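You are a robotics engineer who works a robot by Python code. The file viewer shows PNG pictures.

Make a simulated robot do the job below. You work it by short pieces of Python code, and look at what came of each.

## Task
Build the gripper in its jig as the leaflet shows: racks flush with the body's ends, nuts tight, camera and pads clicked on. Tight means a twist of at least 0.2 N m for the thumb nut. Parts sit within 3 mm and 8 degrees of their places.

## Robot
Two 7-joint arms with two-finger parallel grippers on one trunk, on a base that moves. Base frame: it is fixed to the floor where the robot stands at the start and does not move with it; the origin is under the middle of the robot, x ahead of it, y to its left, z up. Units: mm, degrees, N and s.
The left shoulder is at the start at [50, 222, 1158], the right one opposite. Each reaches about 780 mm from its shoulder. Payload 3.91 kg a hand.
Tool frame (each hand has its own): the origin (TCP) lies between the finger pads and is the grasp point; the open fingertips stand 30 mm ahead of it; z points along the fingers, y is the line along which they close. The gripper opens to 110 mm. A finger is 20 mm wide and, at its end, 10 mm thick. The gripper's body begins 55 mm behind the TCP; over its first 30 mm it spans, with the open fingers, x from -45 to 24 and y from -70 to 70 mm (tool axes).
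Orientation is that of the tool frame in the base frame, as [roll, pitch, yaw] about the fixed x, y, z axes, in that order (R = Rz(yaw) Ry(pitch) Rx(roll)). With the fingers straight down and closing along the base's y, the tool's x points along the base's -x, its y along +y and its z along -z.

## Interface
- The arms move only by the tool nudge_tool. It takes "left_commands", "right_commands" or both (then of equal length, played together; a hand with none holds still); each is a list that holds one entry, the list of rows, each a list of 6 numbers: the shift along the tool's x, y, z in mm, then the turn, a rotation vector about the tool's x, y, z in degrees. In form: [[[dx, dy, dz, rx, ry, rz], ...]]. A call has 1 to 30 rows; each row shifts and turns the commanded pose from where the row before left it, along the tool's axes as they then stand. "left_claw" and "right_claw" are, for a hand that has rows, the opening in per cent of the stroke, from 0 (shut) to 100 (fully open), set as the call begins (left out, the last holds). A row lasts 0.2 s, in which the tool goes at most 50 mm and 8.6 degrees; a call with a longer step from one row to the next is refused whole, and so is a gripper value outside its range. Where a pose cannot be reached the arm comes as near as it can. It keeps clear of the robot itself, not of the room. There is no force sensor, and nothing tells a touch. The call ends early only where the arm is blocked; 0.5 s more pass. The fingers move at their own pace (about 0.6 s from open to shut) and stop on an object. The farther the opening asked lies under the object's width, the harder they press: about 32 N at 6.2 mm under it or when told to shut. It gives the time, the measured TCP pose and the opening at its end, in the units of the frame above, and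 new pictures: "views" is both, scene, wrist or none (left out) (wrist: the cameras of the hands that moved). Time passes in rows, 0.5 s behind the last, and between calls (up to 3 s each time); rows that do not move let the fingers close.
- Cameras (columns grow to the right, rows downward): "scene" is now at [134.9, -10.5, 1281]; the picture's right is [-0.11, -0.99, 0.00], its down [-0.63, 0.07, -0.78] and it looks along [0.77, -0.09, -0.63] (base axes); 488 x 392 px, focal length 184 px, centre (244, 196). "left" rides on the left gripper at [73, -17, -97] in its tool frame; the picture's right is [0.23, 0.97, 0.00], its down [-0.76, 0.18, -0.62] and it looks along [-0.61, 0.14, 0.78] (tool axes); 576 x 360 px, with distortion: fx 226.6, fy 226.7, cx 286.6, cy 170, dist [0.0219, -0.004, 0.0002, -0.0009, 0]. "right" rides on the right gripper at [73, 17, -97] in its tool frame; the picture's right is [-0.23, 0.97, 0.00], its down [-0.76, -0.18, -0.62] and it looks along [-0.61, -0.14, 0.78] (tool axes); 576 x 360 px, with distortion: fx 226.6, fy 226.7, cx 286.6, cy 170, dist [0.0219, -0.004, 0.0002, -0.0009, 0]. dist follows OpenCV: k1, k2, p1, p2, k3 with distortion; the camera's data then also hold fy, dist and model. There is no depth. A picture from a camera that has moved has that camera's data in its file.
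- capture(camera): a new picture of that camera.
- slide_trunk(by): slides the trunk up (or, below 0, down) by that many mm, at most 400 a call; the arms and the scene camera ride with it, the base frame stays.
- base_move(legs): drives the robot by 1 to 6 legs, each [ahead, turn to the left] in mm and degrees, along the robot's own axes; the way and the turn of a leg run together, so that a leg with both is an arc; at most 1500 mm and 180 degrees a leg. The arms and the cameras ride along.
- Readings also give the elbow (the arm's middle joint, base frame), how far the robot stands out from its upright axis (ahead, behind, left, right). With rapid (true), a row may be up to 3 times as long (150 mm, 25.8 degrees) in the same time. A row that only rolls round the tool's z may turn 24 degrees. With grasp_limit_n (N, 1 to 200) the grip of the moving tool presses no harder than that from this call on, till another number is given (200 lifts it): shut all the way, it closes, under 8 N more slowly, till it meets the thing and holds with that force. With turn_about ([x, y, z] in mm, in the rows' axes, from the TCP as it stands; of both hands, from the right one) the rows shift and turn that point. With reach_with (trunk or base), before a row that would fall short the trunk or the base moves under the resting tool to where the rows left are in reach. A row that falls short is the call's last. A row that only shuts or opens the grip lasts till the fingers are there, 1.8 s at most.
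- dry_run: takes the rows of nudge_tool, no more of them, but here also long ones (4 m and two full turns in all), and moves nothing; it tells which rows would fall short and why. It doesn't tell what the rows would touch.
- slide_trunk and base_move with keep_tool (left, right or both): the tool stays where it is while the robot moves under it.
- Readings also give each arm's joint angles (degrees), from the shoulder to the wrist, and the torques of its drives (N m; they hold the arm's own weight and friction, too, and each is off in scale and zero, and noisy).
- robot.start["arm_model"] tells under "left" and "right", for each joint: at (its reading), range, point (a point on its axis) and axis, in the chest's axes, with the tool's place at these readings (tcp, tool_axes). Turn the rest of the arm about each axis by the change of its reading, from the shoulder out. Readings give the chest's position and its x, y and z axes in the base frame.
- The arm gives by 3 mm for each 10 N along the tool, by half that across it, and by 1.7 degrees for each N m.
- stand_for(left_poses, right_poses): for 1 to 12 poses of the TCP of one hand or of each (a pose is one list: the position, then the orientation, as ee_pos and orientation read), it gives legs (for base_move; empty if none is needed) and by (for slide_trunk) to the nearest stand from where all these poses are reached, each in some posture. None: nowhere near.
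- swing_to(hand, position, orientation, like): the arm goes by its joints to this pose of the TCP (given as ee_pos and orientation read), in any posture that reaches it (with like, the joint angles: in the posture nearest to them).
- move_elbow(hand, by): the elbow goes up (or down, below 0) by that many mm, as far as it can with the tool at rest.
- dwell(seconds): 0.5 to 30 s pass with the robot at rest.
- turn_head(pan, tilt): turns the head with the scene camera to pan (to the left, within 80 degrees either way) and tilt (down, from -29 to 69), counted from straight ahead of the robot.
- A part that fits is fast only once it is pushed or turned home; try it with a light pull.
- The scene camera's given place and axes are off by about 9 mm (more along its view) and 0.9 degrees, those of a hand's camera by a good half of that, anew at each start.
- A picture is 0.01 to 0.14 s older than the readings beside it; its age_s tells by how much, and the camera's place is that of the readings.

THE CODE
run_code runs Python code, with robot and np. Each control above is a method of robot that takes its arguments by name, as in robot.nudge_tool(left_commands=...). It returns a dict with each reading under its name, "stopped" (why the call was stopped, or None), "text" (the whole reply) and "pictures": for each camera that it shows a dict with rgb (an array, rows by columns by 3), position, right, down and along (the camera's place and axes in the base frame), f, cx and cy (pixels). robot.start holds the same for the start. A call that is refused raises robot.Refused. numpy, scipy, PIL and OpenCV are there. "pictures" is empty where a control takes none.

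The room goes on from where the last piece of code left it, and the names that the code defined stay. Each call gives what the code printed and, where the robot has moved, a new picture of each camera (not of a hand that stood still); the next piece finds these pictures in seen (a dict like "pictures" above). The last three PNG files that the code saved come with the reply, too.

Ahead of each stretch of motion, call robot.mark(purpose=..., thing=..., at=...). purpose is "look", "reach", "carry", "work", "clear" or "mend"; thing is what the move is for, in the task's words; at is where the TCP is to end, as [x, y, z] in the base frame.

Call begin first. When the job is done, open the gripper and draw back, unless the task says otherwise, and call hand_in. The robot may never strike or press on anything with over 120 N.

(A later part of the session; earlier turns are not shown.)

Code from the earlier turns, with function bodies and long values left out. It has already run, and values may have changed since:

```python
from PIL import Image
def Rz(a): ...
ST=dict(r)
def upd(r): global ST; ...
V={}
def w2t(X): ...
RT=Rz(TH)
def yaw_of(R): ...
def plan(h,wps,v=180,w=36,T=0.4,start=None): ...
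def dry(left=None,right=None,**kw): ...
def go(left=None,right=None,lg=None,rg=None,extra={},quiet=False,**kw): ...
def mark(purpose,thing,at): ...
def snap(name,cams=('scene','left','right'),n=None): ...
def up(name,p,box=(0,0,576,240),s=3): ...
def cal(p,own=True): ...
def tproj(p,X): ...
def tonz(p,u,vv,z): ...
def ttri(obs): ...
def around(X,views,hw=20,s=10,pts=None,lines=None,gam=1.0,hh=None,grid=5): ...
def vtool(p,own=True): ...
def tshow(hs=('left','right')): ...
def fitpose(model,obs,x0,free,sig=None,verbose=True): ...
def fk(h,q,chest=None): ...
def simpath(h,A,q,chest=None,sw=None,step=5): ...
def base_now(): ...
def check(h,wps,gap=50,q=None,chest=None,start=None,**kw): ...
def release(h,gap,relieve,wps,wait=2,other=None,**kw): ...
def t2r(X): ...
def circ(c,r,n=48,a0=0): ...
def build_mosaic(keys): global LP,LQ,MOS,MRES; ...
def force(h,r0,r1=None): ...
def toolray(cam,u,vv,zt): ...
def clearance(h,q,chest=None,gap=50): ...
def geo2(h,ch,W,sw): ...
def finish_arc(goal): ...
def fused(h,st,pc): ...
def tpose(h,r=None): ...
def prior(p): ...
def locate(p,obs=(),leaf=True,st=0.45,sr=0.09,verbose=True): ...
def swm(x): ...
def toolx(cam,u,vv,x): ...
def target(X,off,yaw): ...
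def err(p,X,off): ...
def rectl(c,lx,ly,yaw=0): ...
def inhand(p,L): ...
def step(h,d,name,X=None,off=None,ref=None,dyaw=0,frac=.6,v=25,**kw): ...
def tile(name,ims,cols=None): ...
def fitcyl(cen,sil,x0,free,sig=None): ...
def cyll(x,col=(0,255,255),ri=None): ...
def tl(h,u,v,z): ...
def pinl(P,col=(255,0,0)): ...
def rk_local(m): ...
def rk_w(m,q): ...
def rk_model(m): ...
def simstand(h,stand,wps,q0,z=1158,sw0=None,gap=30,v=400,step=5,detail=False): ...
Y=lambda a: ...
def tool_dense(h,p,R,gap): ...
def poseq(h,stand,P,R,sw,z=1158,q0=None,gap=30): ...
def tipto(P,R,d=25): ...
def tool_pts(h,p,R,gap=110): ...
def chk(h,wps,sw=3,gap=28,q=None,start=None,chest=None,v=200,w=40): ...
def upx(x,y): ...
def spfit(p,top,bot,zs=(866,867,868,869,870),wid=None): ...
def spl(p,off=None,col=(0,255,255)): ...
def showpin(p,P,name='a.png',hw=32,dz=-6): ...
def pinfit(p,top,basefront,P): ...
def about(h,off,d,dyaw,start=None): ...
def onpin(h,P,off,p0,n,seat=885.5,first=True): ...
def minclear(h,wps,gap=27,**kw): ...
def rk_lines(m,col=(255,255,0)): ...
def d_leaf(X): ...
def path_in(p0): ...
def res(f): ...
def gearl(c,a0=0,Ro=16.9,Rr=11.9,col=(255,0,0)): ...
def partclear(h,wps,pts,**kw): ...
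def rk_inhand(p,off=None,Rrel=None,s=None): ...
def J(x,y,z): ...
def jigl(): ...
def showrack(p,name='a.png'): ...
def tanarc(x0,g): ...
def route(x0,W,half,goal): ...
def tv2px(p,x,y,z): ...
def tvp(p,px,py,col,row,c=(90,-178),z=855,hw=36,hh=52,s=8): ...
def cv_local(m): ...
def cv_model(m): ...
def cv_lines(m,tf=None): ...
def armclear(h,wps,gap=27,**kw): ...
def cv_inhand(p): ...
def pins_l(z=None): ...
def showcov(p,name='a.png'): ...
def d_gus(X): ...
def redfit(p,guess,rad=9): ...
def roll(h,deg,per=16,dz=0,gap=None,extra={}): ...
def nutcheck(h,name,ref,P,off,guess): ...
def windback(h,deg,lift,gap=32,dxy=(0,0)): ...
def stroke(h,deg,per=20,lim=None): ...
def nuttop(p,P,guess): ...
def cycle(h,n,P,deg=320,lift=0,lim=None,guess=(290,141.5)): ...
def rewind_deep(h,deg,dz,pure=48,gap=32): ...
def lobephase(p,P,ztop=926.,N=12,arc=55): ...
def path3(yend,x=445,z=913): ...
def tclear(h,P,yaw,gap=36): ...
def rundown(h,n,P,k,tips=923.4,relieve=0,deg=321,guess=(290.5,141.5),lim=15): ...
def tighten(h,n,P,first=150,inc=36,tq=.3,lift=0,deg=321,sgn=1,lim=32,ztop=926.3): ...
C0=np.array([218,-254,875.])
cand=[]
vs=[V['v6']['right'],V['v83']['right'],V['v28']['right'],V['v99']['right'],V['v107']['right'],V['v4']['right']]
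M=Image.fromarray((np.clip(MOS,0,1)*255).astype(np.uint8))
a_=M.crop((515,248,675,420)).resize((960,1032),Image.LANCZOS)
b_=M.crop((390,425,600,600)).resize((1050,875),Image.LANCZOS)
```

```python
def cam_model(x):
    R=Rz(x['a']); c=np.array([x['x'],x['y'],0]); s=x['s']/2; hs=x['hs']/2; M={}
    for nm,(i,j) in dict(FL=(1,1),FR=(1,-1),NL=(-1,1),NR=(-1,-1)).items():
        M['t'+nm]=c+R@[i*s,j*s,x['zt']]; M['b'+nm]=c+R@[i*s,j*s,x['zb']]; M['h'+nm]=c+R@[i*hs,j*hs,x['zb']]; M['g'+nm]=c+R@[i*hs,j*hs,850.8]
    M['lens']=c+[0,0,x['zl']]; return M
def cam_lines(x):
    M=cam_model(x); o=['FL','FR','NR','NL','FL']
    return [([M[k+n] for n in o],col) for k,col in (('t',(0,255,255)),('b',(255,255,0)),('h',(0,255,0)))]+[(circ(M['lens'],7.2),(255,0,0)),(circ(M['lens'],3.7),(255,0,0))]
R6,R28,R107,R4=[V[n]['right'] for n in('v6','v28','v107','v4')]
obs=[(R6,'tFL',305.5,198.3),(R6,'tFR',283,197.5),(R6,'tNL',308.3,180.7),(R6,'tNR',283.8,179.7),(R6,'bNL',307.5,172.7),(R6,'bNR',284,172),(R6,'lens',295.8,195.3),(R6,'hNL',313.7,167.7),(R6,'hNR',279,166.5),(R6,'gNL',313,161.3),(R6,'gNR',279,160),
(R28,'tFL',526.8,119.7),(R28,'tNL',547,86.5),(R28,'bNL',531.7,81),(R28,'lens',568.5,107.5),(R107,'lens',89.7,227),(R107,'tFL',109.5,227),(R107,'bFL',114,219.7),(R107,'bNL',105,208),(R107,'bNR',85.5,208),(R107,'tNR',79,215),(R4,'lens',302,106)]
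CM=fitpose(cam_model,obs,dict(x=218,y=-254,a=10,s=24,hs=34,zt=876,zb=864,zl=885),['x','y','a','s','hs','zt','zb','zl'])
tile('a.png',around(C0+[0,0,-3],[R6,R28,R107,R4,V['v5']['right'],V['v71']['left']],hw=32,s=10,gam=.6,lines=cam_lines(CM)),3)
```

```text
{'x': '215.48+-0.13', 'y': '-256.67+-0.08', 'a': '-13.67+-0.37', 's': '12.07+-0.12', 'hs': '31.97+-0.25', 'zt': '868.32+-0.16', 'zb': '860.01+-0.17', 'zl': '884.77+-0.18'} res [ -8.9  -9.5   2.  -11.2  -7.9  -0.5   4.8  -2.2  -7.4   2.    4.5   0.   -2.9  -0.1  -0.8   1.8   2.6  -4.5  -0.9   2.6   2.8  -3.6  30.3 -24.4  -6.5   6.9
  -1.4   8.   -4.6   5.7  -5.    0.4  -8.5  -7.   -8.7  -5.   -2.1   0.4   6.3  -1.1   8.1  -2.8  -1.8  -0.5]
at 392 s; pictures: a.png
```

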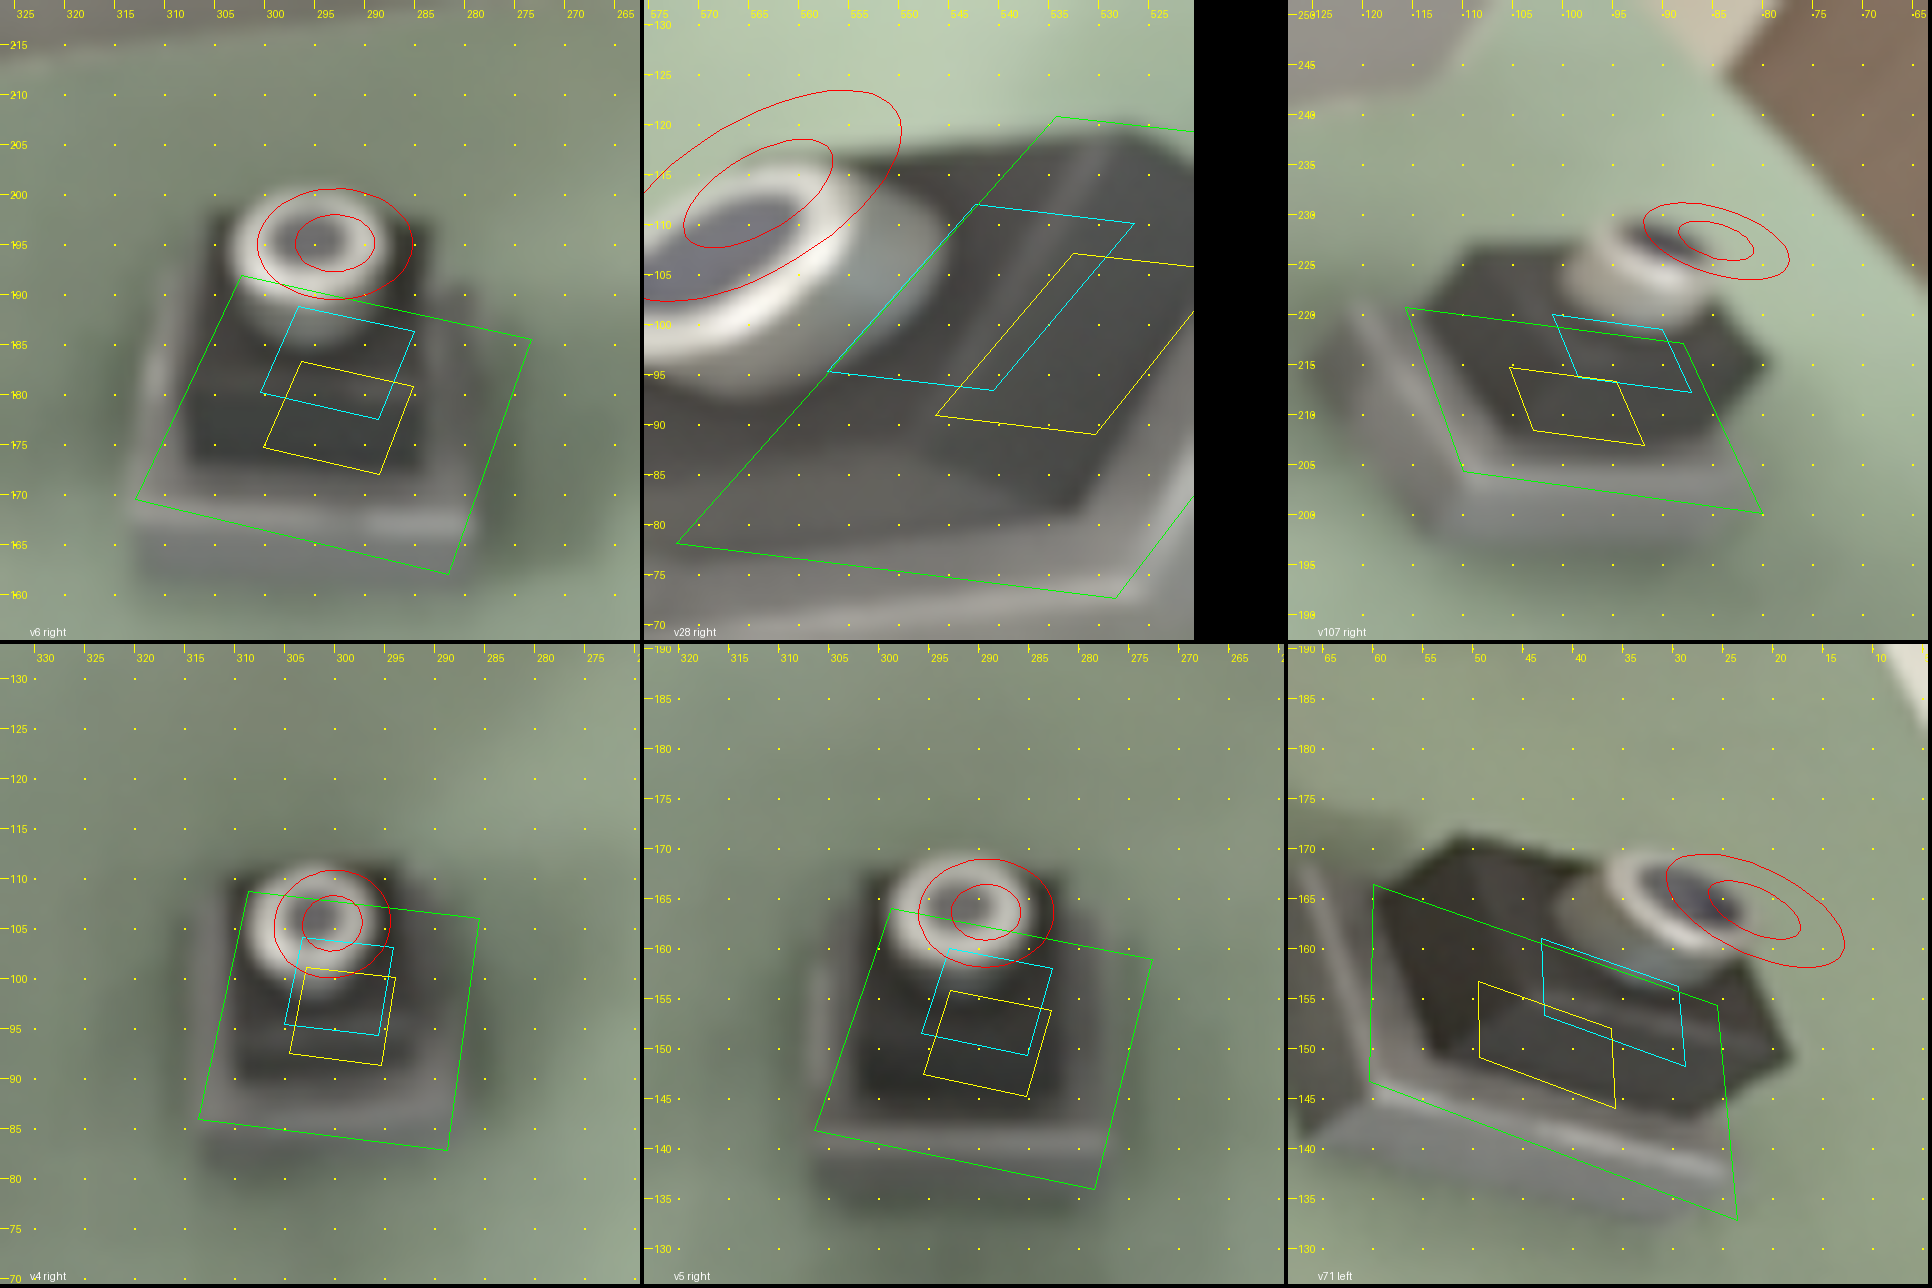

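```python
obs=[(o[0],'tNR',*o[2:]) if (o[0] is R28 and o[1]=='tFL') else o for o in obs]
CM=fitpose(cam_model,obs,dict(x=218,y=-254,a=0,s=24,hs=34,zt=876,zb=864,zl=885),['x','y','a','s','hs','zt','zb','zl'])
tile('a.png',around(C0+[0,0,-3],[R6,R28,R107,R4,V['v5']['right'],V['v71']['left']],hw=32,s=10,gam=.6,lines=cam_lines(CM)),3)
```

```text
{'x': '217.93+-0.12', 'y': '-253.98+-0.08', 'a': '-0.03+-0.26', 's': '23.12+-0.12', 'hs': '34.57+-0.24', 'zt': '874.08+-0.15', 'zb': '862.58+-0.17', 'zl': '882.80+-0.18'} res [ 0.4 -0.3 -0.  -0.4  0.2  0.1  0.2  0.1  0.2  0.3  0.1  0.  -0.2  0.3  0.5  1.  -0.5  0.7  0.1  0.2 -0.2 -0.1  0.   0.1 -0.3  0.3 -0.1  0.  -0.5 -0.  -0.3
  0.3 -0.6  0.1  0.5 -0.   0.4 -0.6  0.3 -0.5 -0.1  0.   0.4  0.3]
at 392 s; pictures: a.png
```

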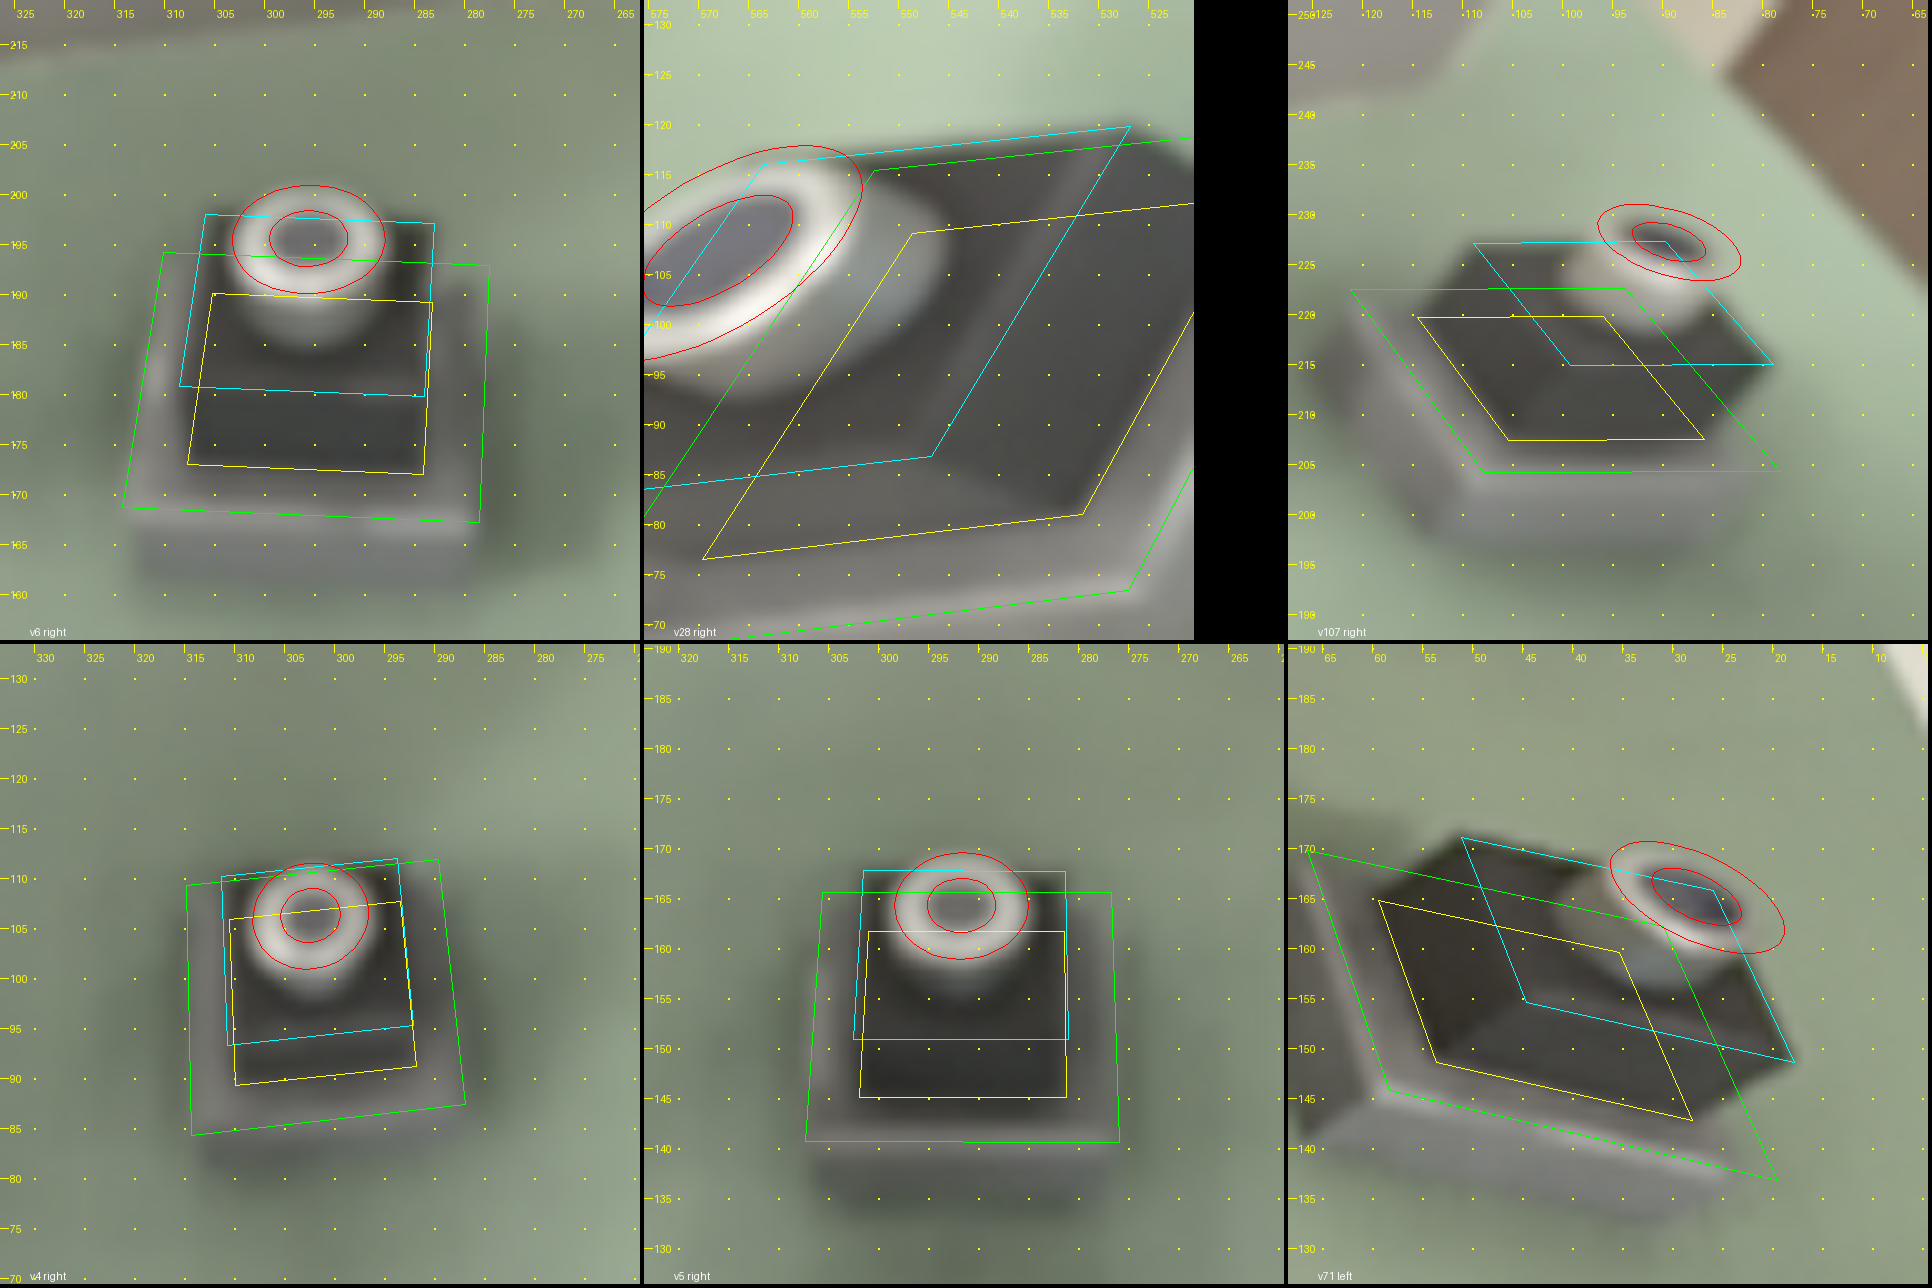

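```python
print([(a,int(min(tclear('right',[218,-254,896],a,38)))) for a in (-180,-90,0,90)])
for a in (-180,-90,0,90):
    print(a,[ (np.round(x[0]).tolist(),round(x[1],1),np.round(x[2]).tolist()) for x in [poseq('right',base_now(),[218,-254,896],Y(a),None,q0=np.array([76,88,-68,138,-84,96,-25-a],float))]])
F0=np.array([322,-277,870.])
cand=[]
for n,d in V.items():
    for c,p in d.items():
        try:
            q=cal(p); o=w2t(q['position']); uv=tproj(p,F0)[0]; dd=np.linalg.norm(o-F0); al=(RT.T@np.array(q['along']))@(F0-o)
            if al>0.55*dd and 10<uv[0]<p['rgb'].shape[1]-10 and 10<uv[1]<(380 if c=='scene' else 225): cand.append((round(dd),n,c,np.round(uv).tolist(),np.round(o).tolist()))
        except Exception as ex: pass
cand.sort()
for c in cand[:16]: print(c)
```

```text
[(-180, -1), (-90, 0), (0, -1), (90, 12)]
-180 [([64.0, 85.0, -80.0, 131.0, -102.0, 80.0, 149.0], np.float64(0.0), [59.0, -1.0, 69.0])]
-90 [([64.0, 85.0, -80.0, 131.0, -102.0, 80.0, 59.0], np.float64(0.0), [59.0, -0.0, 69.0])]
0 [([64.0, 85.0, -80.0, 131.0, -102.0, 80.0, -31.0], np.float64(0.0), [59.0, -2.0, 69.0])]
90 [([64.0, 85.0, -80.0, 131.0, -102.0, 80.0, -121.0], np.float64(0.0), [59.0, 12.0, 69.0])]
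(327, 'v5', 'right', [274.0, 218.0], [70.0, -259.0, 1077.0])
(366, 'v4', 'right', [291.0, 163.0], [78.0, -263.0, 1142.0])
(404, 'v3', 'right', [299.0, 100.0], [79.0, -268.0, 1193.0])
(432, 'v56a', 'left', [15.0, 122.0], [22.0, -14.0, 1037.0])
(443, 'v68', 'left', [38.0, 222.0], [-4.0, -47.0, 1063.0])
(448, 'v67', 'left', [39.0, 218.0], [-4.0, -43.0, 1069.0])
(448, 'v71', 'left', [43.0, 215.0], [-3.0, -44.0, 1074.0])
(457, 'v54', 'left', [131.0, 187.0], [24.0, 35.0, 1020.0])
(459, 'v53', 'left', [132.0, 185.0], [23.0, 36.0, 1023.0])
(464, 'v52', 'left', [134.0, 179.0], [24.0, 38.0, 1034.0])
(468, 'v13', 'right', [229.0, 203.0], [21.0, -94.0, 1178.0])
(472, 'v81', 'right', [318.0, 212.0], [-37.0, -295.0, 1175.0])
(509, 'v59', 'left', [172.0, 223.0], [-38.0, 44.0, 1032.0])
(510, 'v63', 'left', [172.0, 221.0], [-36.0, 44.0, 1039.0])
(581, 'v81', 'scene', [420.0, 241.0], [-44.0, -495.0, 1265.0])
(584, 'v82', 'scene', [436.0, 252.0], [-52.0, -496.0, 1262.0])
at 392 s; pictures: none, as the robot has not moved
```

```python
p0,R0=tpose('right'); CP=np.array([CM['x'],CM['y'],897.7])
wpc=[((125,-60,1000),Y(-22)),((120,-170,1000),Y(15)),((165,-265,985),Y(55)),((210,-268,950),Y(85)),((CP[0],CP[1],922),Y(90))]
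A=[(p0+[0,0,35],R0)]+wpc+[(CP,Y(90))]
print(armclear('right',A,gap=38,v=200,w=40),minclear('right',A,gap=38,v=200,w=40)); check('right',A,gap=38,v=200,w=40); dry(right=A,v=200,w=40)
out=simpath('right',plan('right',A,v=200,w=40),np.array(ST['right_joint angles']))
for o in out[::3]+out[-1:]: print(np.round(fk('right',o[0])[0]),np.round(clearance('right',o[0],None,38)),np.round(o[0]))
```

```text
(array([10.6, 12. , 68.3]), array([130., -32., 995.])) [  12.   217.9 -254.   899.4]
right ik err 0.1 0.0 clear arm/tool/wall [10.6 12.  68.3] joint margins [86. 59. 68.  8. 62. 13. 51.] end q [  64.   85.  -79.  131. -101.   80. -121.] elbow [ 449.9 -417.8 1139.4]
rows 22 every row is in reach
[139.  13. 951.] [ 16.  48. 249.] [  81.   36.  -74.   56. -102.   95.  -10.]
[139.  10. 971.] [ 18.  58. 247.] [  83.   36.  -74.   57. -102.   97.  -10.]
[135. -11. 991.] [ 13.  74. 230.] [  84.   40.  -73.   66. -100.  100.  -13.]
[128. -42. 997.] [ 11.  86. 209.] [ 83.  44. -72.  77. -98. 101. -17.]
[ 124.  -75. 1000.] [ 14.  96. 191.] [ 82.  48. -72.  87. -96. 102. -23.]
[ 123. -110. 1000.] [ 21. 102. 173.] [ 81.  52. -71.  97. -94. 102. -28.]
[ 121. -145. 1000.] [ 32. 102. 159.] [ 80.  56. -71. 107. -92. 102. -34.]
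[ 125. -178.  998.] [ 45.  94. 144.] [ 79.  59. -71. 115. -91. 102. -42.]
[ 138. -207.  994.] [ 62.  83. 125.] [ 78.  65. -70. 122. -90. 100. -52.]
[ 151. -236.  990.] [ 80.  80. 107.] [ 77.  70. -70. 129. -89.  99. -62.]
[ 165. -260.  984.] [95. 76. 91.] [ 75.  76. -70. 135. -88.  97. -74.]
[ 182. -266.  972.] [99. 58. 80.] [ 73.  80. -71. 136. -90.  94. -89.]
[ 200. -267.  958.] [96. 40. 71.] [  71.   85.  -72.  136.  -92.   90. -105.]
[ 214. -260.  929.] [76. 20. 68.] [  67.   86.  -75.  133.  -97.   85. -118.]
[ 218. -254.  899.] [60. 12. 70.] [  64.   85.  -78.  131. -101.   81. -121.]
[ 218. -254.  898.] [60. 12. 70.] [  64.   85.  -79.  131. -101.   80. -121.]
at 392 s; pictures: scene
```

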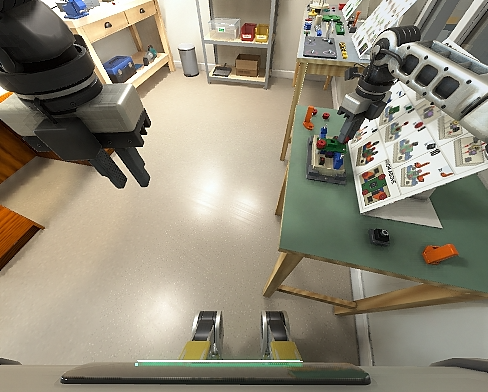

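```python
wpc[0]=((108,-60,1000),Y(-22))
mark('clear','thumb nut',p0+[0,0,30])
release('right',33,[0,0,.6],[(p0+[-2,0,30],R0)],v=100)
mark('reach','camera',CP)
assert 'every row' in dry(right=wpc,v=200,w=40)
go(right=wpc,v=200,w=40,rg=38)
p138=snap('v138',('right',))['right']; locate(p138)
up('a.png',p138)
tile('b.png',around([CP[0],CP[1],872],[p138],hw=40,s=11,gam=.6,lines=cam_lines(CM))+around([CP[0],CP[1],872],[p138],hw=40,s=11,gam=.6),2)
```

```text
right [136.19, 12.51, 983.5] read [137.   12.  984.1] yaw -49.78 z-axis [0.07, -0.01] gap 33.0 
   q [84.1, 35.5, -73.3, 56.3, -101.5, 98.3, -8.5] tq [16.16, 0.39, 5.01, 0.87, 0.02, 0.04, 0.05] elb [ 270.4 -241.1 1134.1]
t 393.9 stopped None base [ -34.1 -617.7] 102.7 chest [ -35.1 -619.2 1155.7]
rows 20 every row is in reach
right [217.98, -252.44, 920.69] read [ 218.2 -252.9  921.1] yaw 89.92 z-axis [0.06, 0.05] gap 38.5 
   q [63.6, 86.0, -73.3, 131.7, -97.9, 84.0, -121.6] tq [5.19, 2.87, 5.1, 0.46, -0.08, -0.02, 0.03] elb [ 451.5 -421.3 1143.9]
t 398.3 stopped None base [ -34.1 -617.7] 102.7 chest [ -35.1 -619.2 1155.7]
('v138', 'right') no landmarks; tool [217.98, -252.43, 920.69]
at 398 s; pictures: scene, right, a.png, b.png
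```

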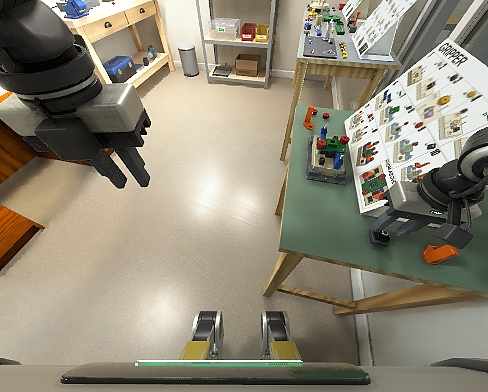

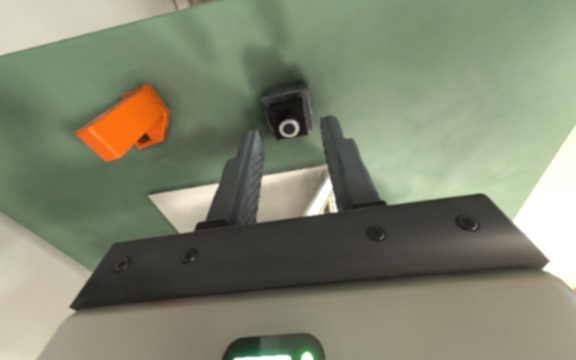

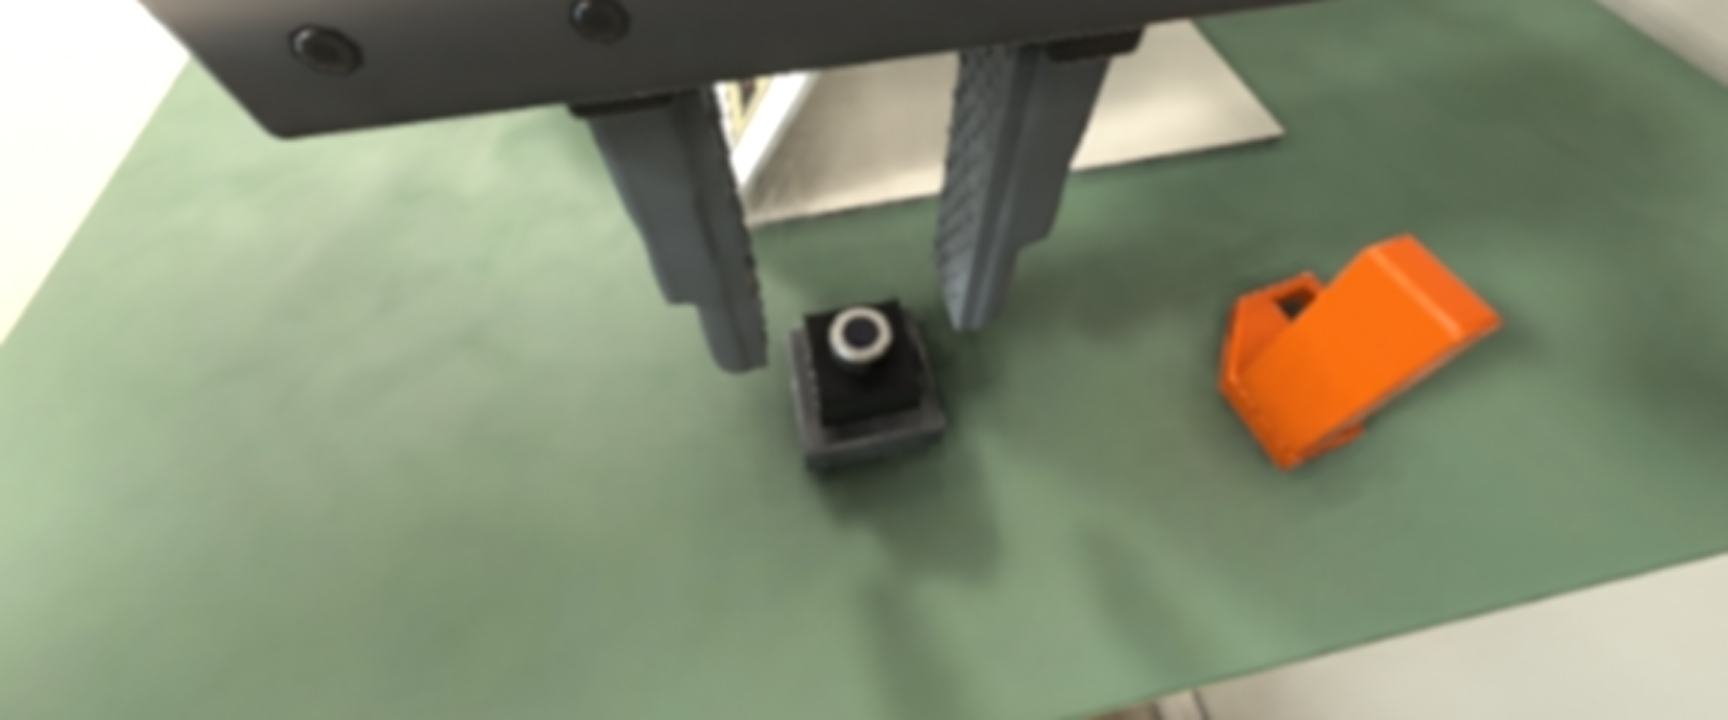

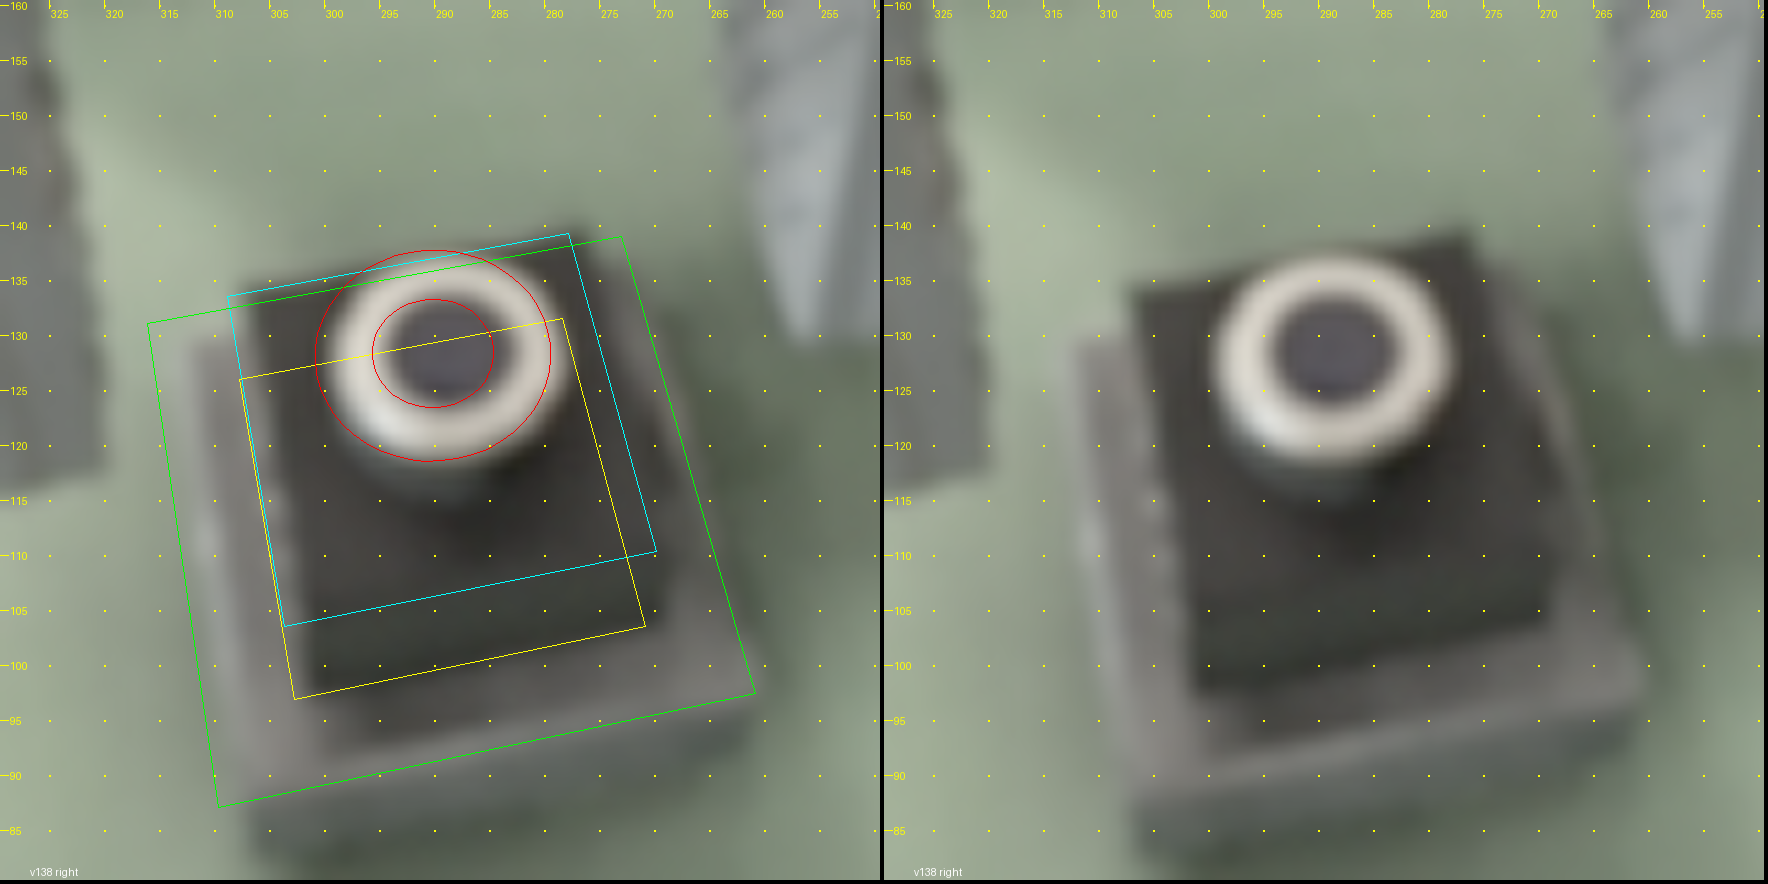

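```python
def lensfit(p,g,rad=8.3):
    a=p['rgb'].astype(float).mean(2); u0,v0=g
    for it in range(6):
        U,Vv=np.meshgrid(np.arange(int(u0)-12,int(u0)+14),np.arange(int(v0)-12,int(v0)+14)); r=a[Vv,U]; m=np.hypot(U-u0,(Vv-v0)*1.12)<rad
        lo,hi=np.percentile(r[m],15),np.percentile(r[m],85); w=np.clip((hi*.75+lo*.25-r)/(.5*(hi-lo)),0,1)*m
        u0,v0=(w*U).sum()/w.sum(),(w*Vv).sum()/w.sum()
    return u0,v0,np.sqrt(w.sum()/np.pi)
l0=lensfit(p138,(288.7,128.5)); LC=tonz(p138,*l0[:2],882.8); print(l0,LC)
offL=np.array([0,0,897.7-882.8]); e=err(p138,LC,offL)
p139,e=step('right',e,'v139',LC,offL,ref=p138,v=45,frac=.4)
l1=lensfit(p139,tproj(p139,LC)[0],9.6); zt=vtool(p139)[0][2]-882.8; print(l1,toolray('right',*l1[:2],zt),ttri([(p138,*l0[:2]),(p139,*l1[:2])]))
C2=dict(CM,x=LC[0],y=LC[1])
tile('b.png',around([CP[0],CP[1],872],[p139],hw=44,s=10,gam=.6,lines=cam_lines(C2))+around([CP[0],CP[1],872],[p139],hw=44,s=10,gam=.6),2)
```

```text
(np.float64(288.5129138278815), np.float64(128.45852199794055), np.float64(5.665641343814391)) [ 219.  -254.2  882.8]
part at [218.0, -252.41, 905.79] yaw 89.91 error [0.97, -1.75, -22.99]
right [218.54, -255.49, 896.35] read [ 218.7 -256.2  896.7] yaw 89.89 z-axis [0.11, 0.0] gap 38.5 
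   q [60.5, 85.5, -75.5, 131.1, -101.7, 80.4, -121.1] tq [5.38, 3.82, 4.74, 0.89, -0.04, -0.04, 0.04] elb [ 451.7 -417.7 1137.8]
t 399.6 stopped None base [ -34.1 -617.7] 102.7 chest [ -35.1 -619.2 1155.7]
('v139', 'right') no landmarks; tool [218.54, -255.48, 896.35]
part at [218.57, -255.47, 881.45] yaw 89.85 error [0.4, 1.31, 1.35]
force ([0.1, 0.4, 0.3], 0.01)
(np.float64(290.12115511314926), np.float64(150.21139107170734), np.float64(6.174573262156447)) [ 0.5 -0.4 13.5] (array([ 220.6, -246.8,  869. ]), [0.1, 0.1])
at 400 s; pictures: scene, right, b.png
```

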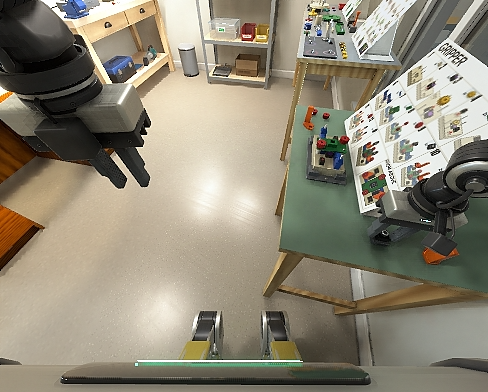

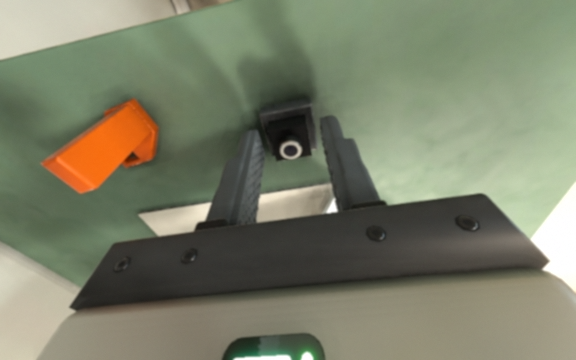

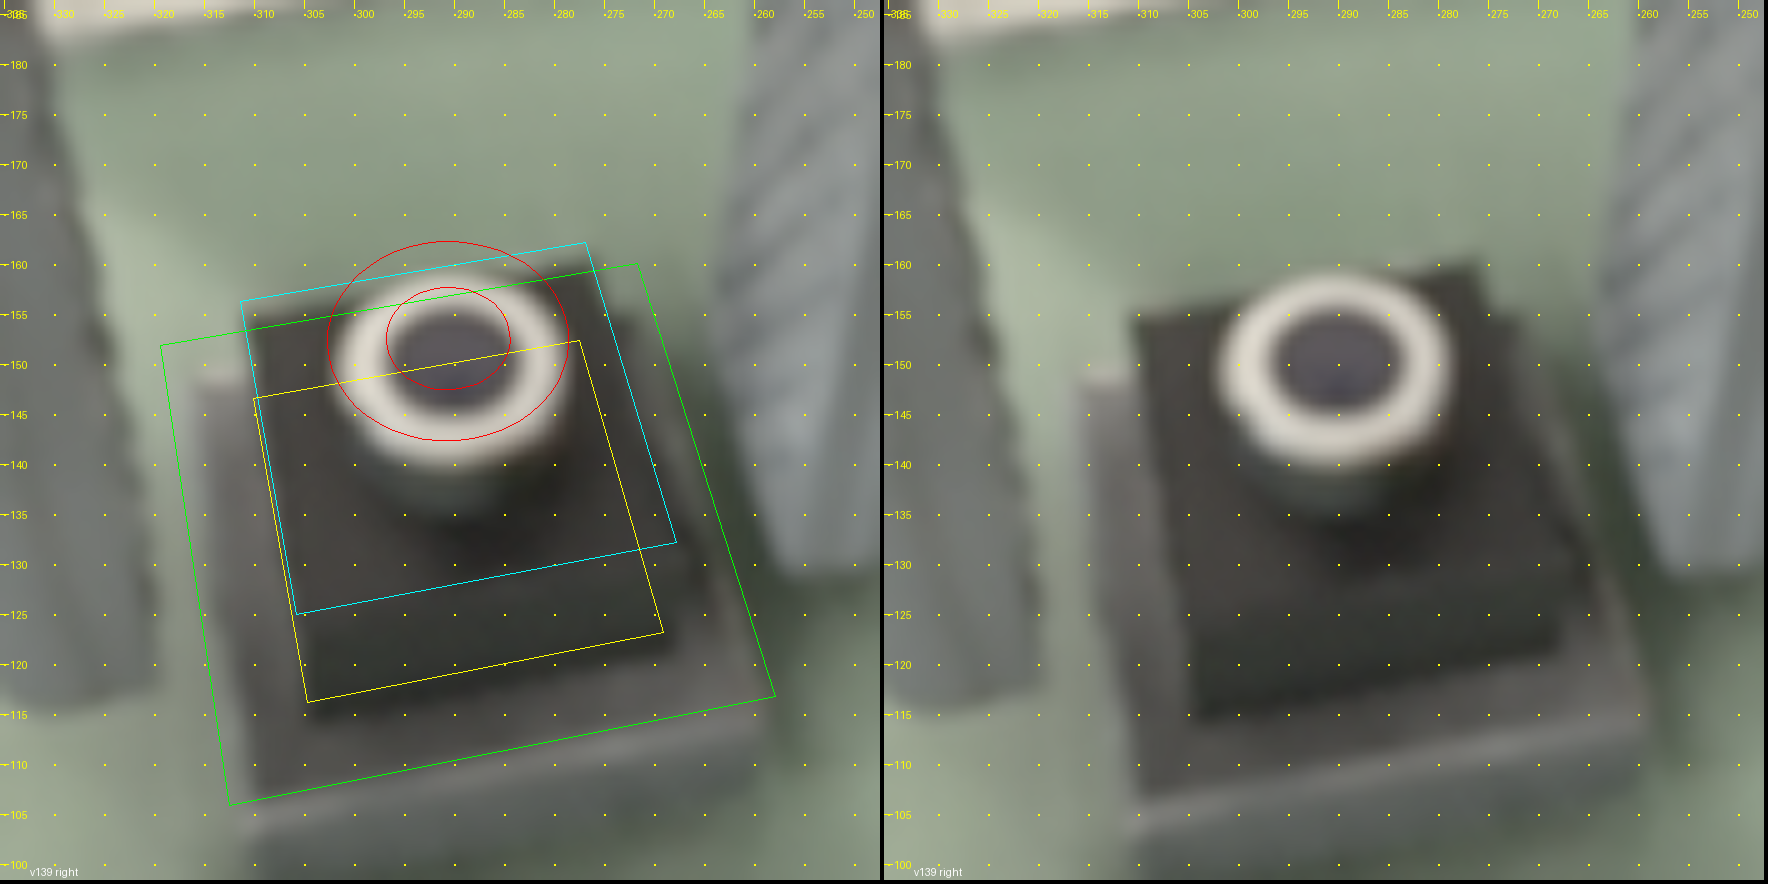

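```python
upd(robot.nudge_tool(right_commands=[[[0.,-.3,-1.2,0.,0.,0.],[0.]*6]],right_claw=0.,grasp_limit_n=32)); tshow(('right',))
p140=snap('v140',('right',))['right']; locate(p140); print(force('right',p139['st']))
l2=lensfit(p140,l1[:2],9.6); zt=vtool(p140)[0][2]-882.8; print(l2,toolray('right',*l2[:2],zt))
C2=dict(CM); C2['x'],C2['y']=tonz(p140,*l2[:2],882.8)[:2]; C2['s']=24
tile('b.png',around([CP[0],CP[1],872],[p140],hw=40,s=11,gam=.5,lines=cam_lines(C2))+around([CP[0],CP[1],872],[p140],hw=40,s=11,gam=.5),2)
```

```text
right [220.3, -254.65, 897.85] read [ 220.9 -254.7  897.5] yaw 89.86 z-axis [0.14, 0.12] gap 22.9 
   q [60.6, 85.8, -75.4, 131.2, -101.5, 80.4, -121.3] tq [4.99, 4.62, 4.94, 0.89, -0.03, -0.07, 0.03] elb [ 454.9 -420.7 1139.7]
t 400.1 stopped None base [ -34.1 -617.7] 102.7 chest [ -35.1 -619.2 1155.7]
('v140', 'right') no landmarks; tool [220.31, -254.65, 897.85]
([-0.0, -0.0, -0.2], -0.01)
(np.float64(290.6235550428195), np.float64(149.88776981423823), np.float64(6.1965011250279165)) [-0.4 -0.2 15. ]
at 400 s; pictures: scene, right, b.png
```

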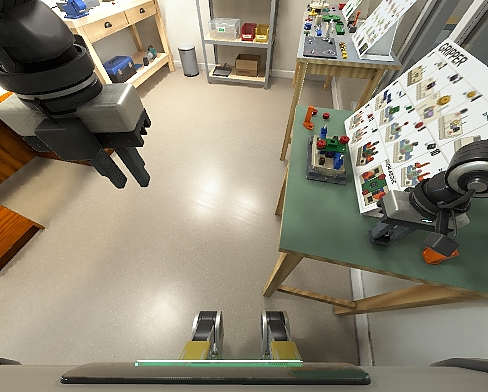

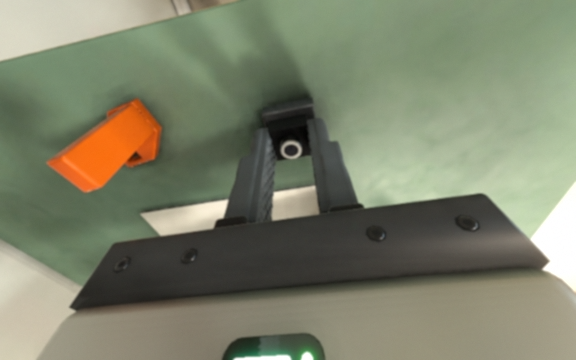

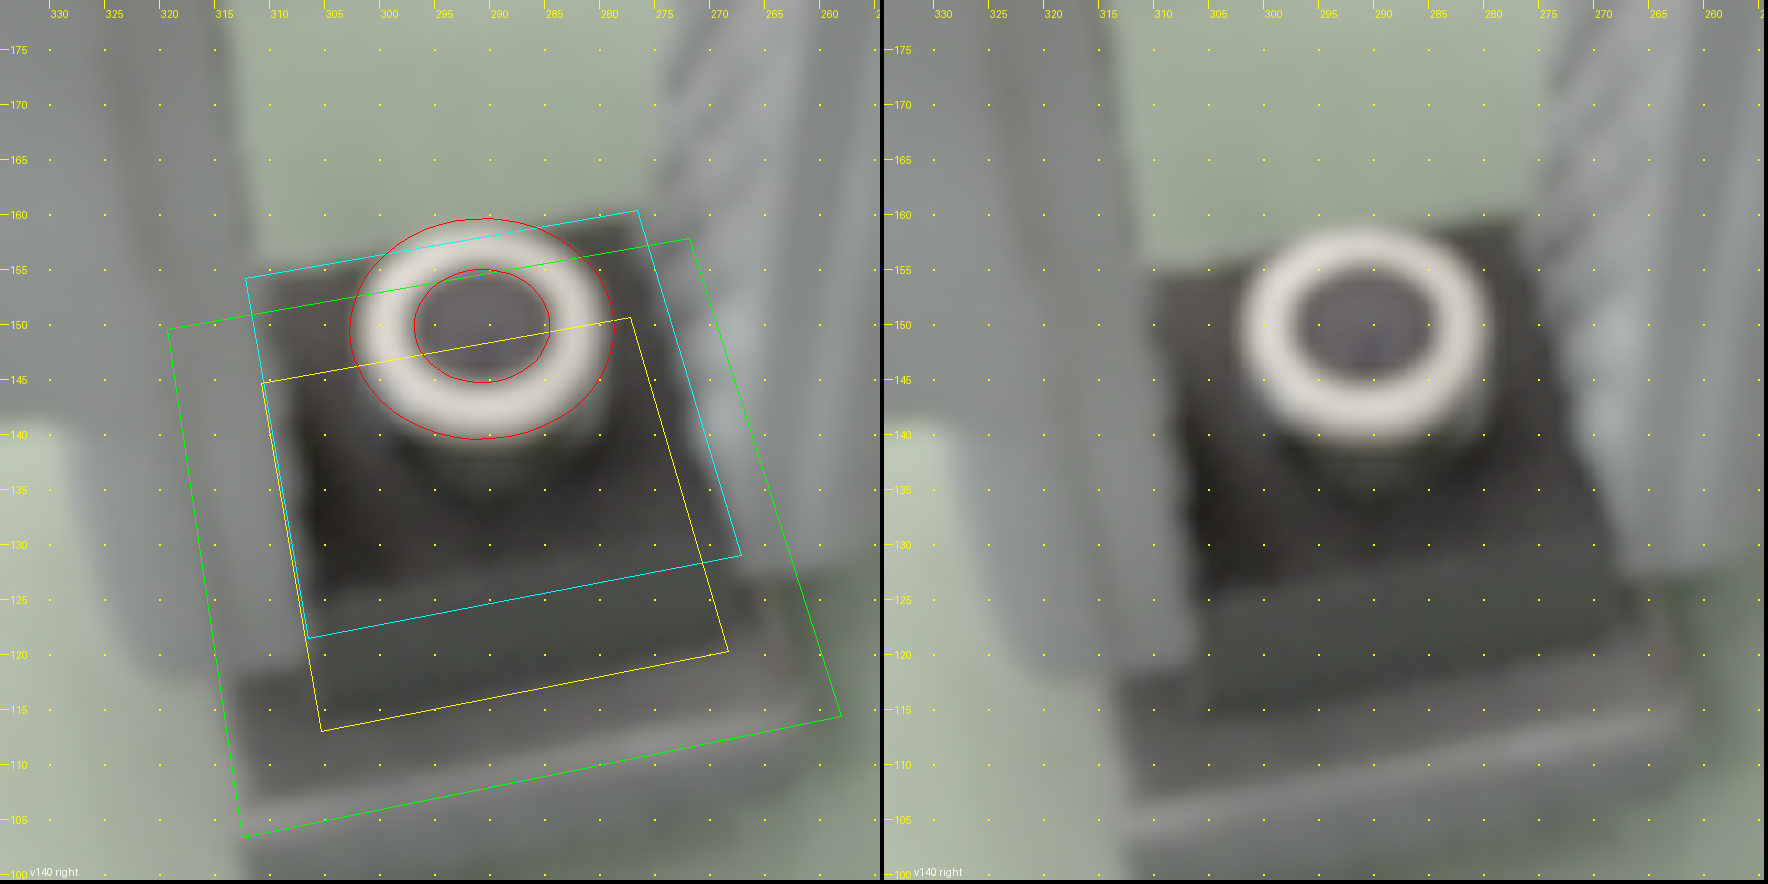

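```python
p0,R0=tpose('right'); SK=np.array([104.1,-4.05,921.3])
wp=[(p0+[0,0,16],R0,40),(p0+[-3,-6,45],R0,120),((165,-240,985),Y(90)),((115,-150,1000),Y(90)),((100,-60,1000),Y(90)),((SK[0],SK[1],996),Y(89.85))]
ac=armclear('right',wp,gap=24,v=200); mc=minclear('right',wp,gap=24,v=200); print(ac,mc)
assert ac[0].min()>9 and 'every row' in dry(right=wp,v=200)
mark('carry','camera',[SK[0],SK[1],956])
go(right=wp,v=200)
v=snap('v141',('right','scene')); p141=v['right']; locate(p141)
l3=lensfit(p141,l2[:2],9.6); print(l3,toolray('right',*l3[:2],14.3))
up('a.png',p141)
def sq(c,s,a=0): return [np.array(c,float)+Rz(a)@[i*s/2,j*s/2,0] for i,j in((1,1),(1,-1),(-1,-1),(-1,1),(1,1))]
SKL=[(sq(SK,12.5,-.15),(255,0,0)),(sq(SK,26,-.15),(255,255,0))]
tile('b.png',around(SK+[0,0,12],[p141],hw=44,s=10,gam=.6,lines=SKL)+around(SK+[0,0,12],[p141],hw=44,s=10,gam=.6),2)
```

```text
(array([ 9.3, 12.8, 67.7]), array([102., -62., 999.])) [  12.8  220.3 -254.7  901. ]
rows 14 every row is in reach
right [102.01, -3.08, 998.07] read [101.8  -3.9 998.7] yaw 90.32 z-axis [-0.4, 0.03] gap 22.8 
   q [84.5, 34.4, -72.1, 62.0, -100.9, 100.5, -142.0] tq [15.28, 0.84, 5.22, 0.7, -0.09, -0.11, -0.07] elb [ 263.9 -239.5 1138.5]
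t 403.4 stopped None base [ -34.1 -617.7] 102.7 chest [ -36.1 -617.9 1155.5]
('v141', 'right') n 85 corr [-0.2 -0.8  0.2] rms 0.17 pts [] tool [101.66, -3.7, 998.35]
(np.float64(290.6182341642816), np.float64(149.92865571346331), np.float64(6.153159156436023)) [ 0.1 -0.1 14.3]
at 403 s; pictures: scene, right, a.png, b.png
```

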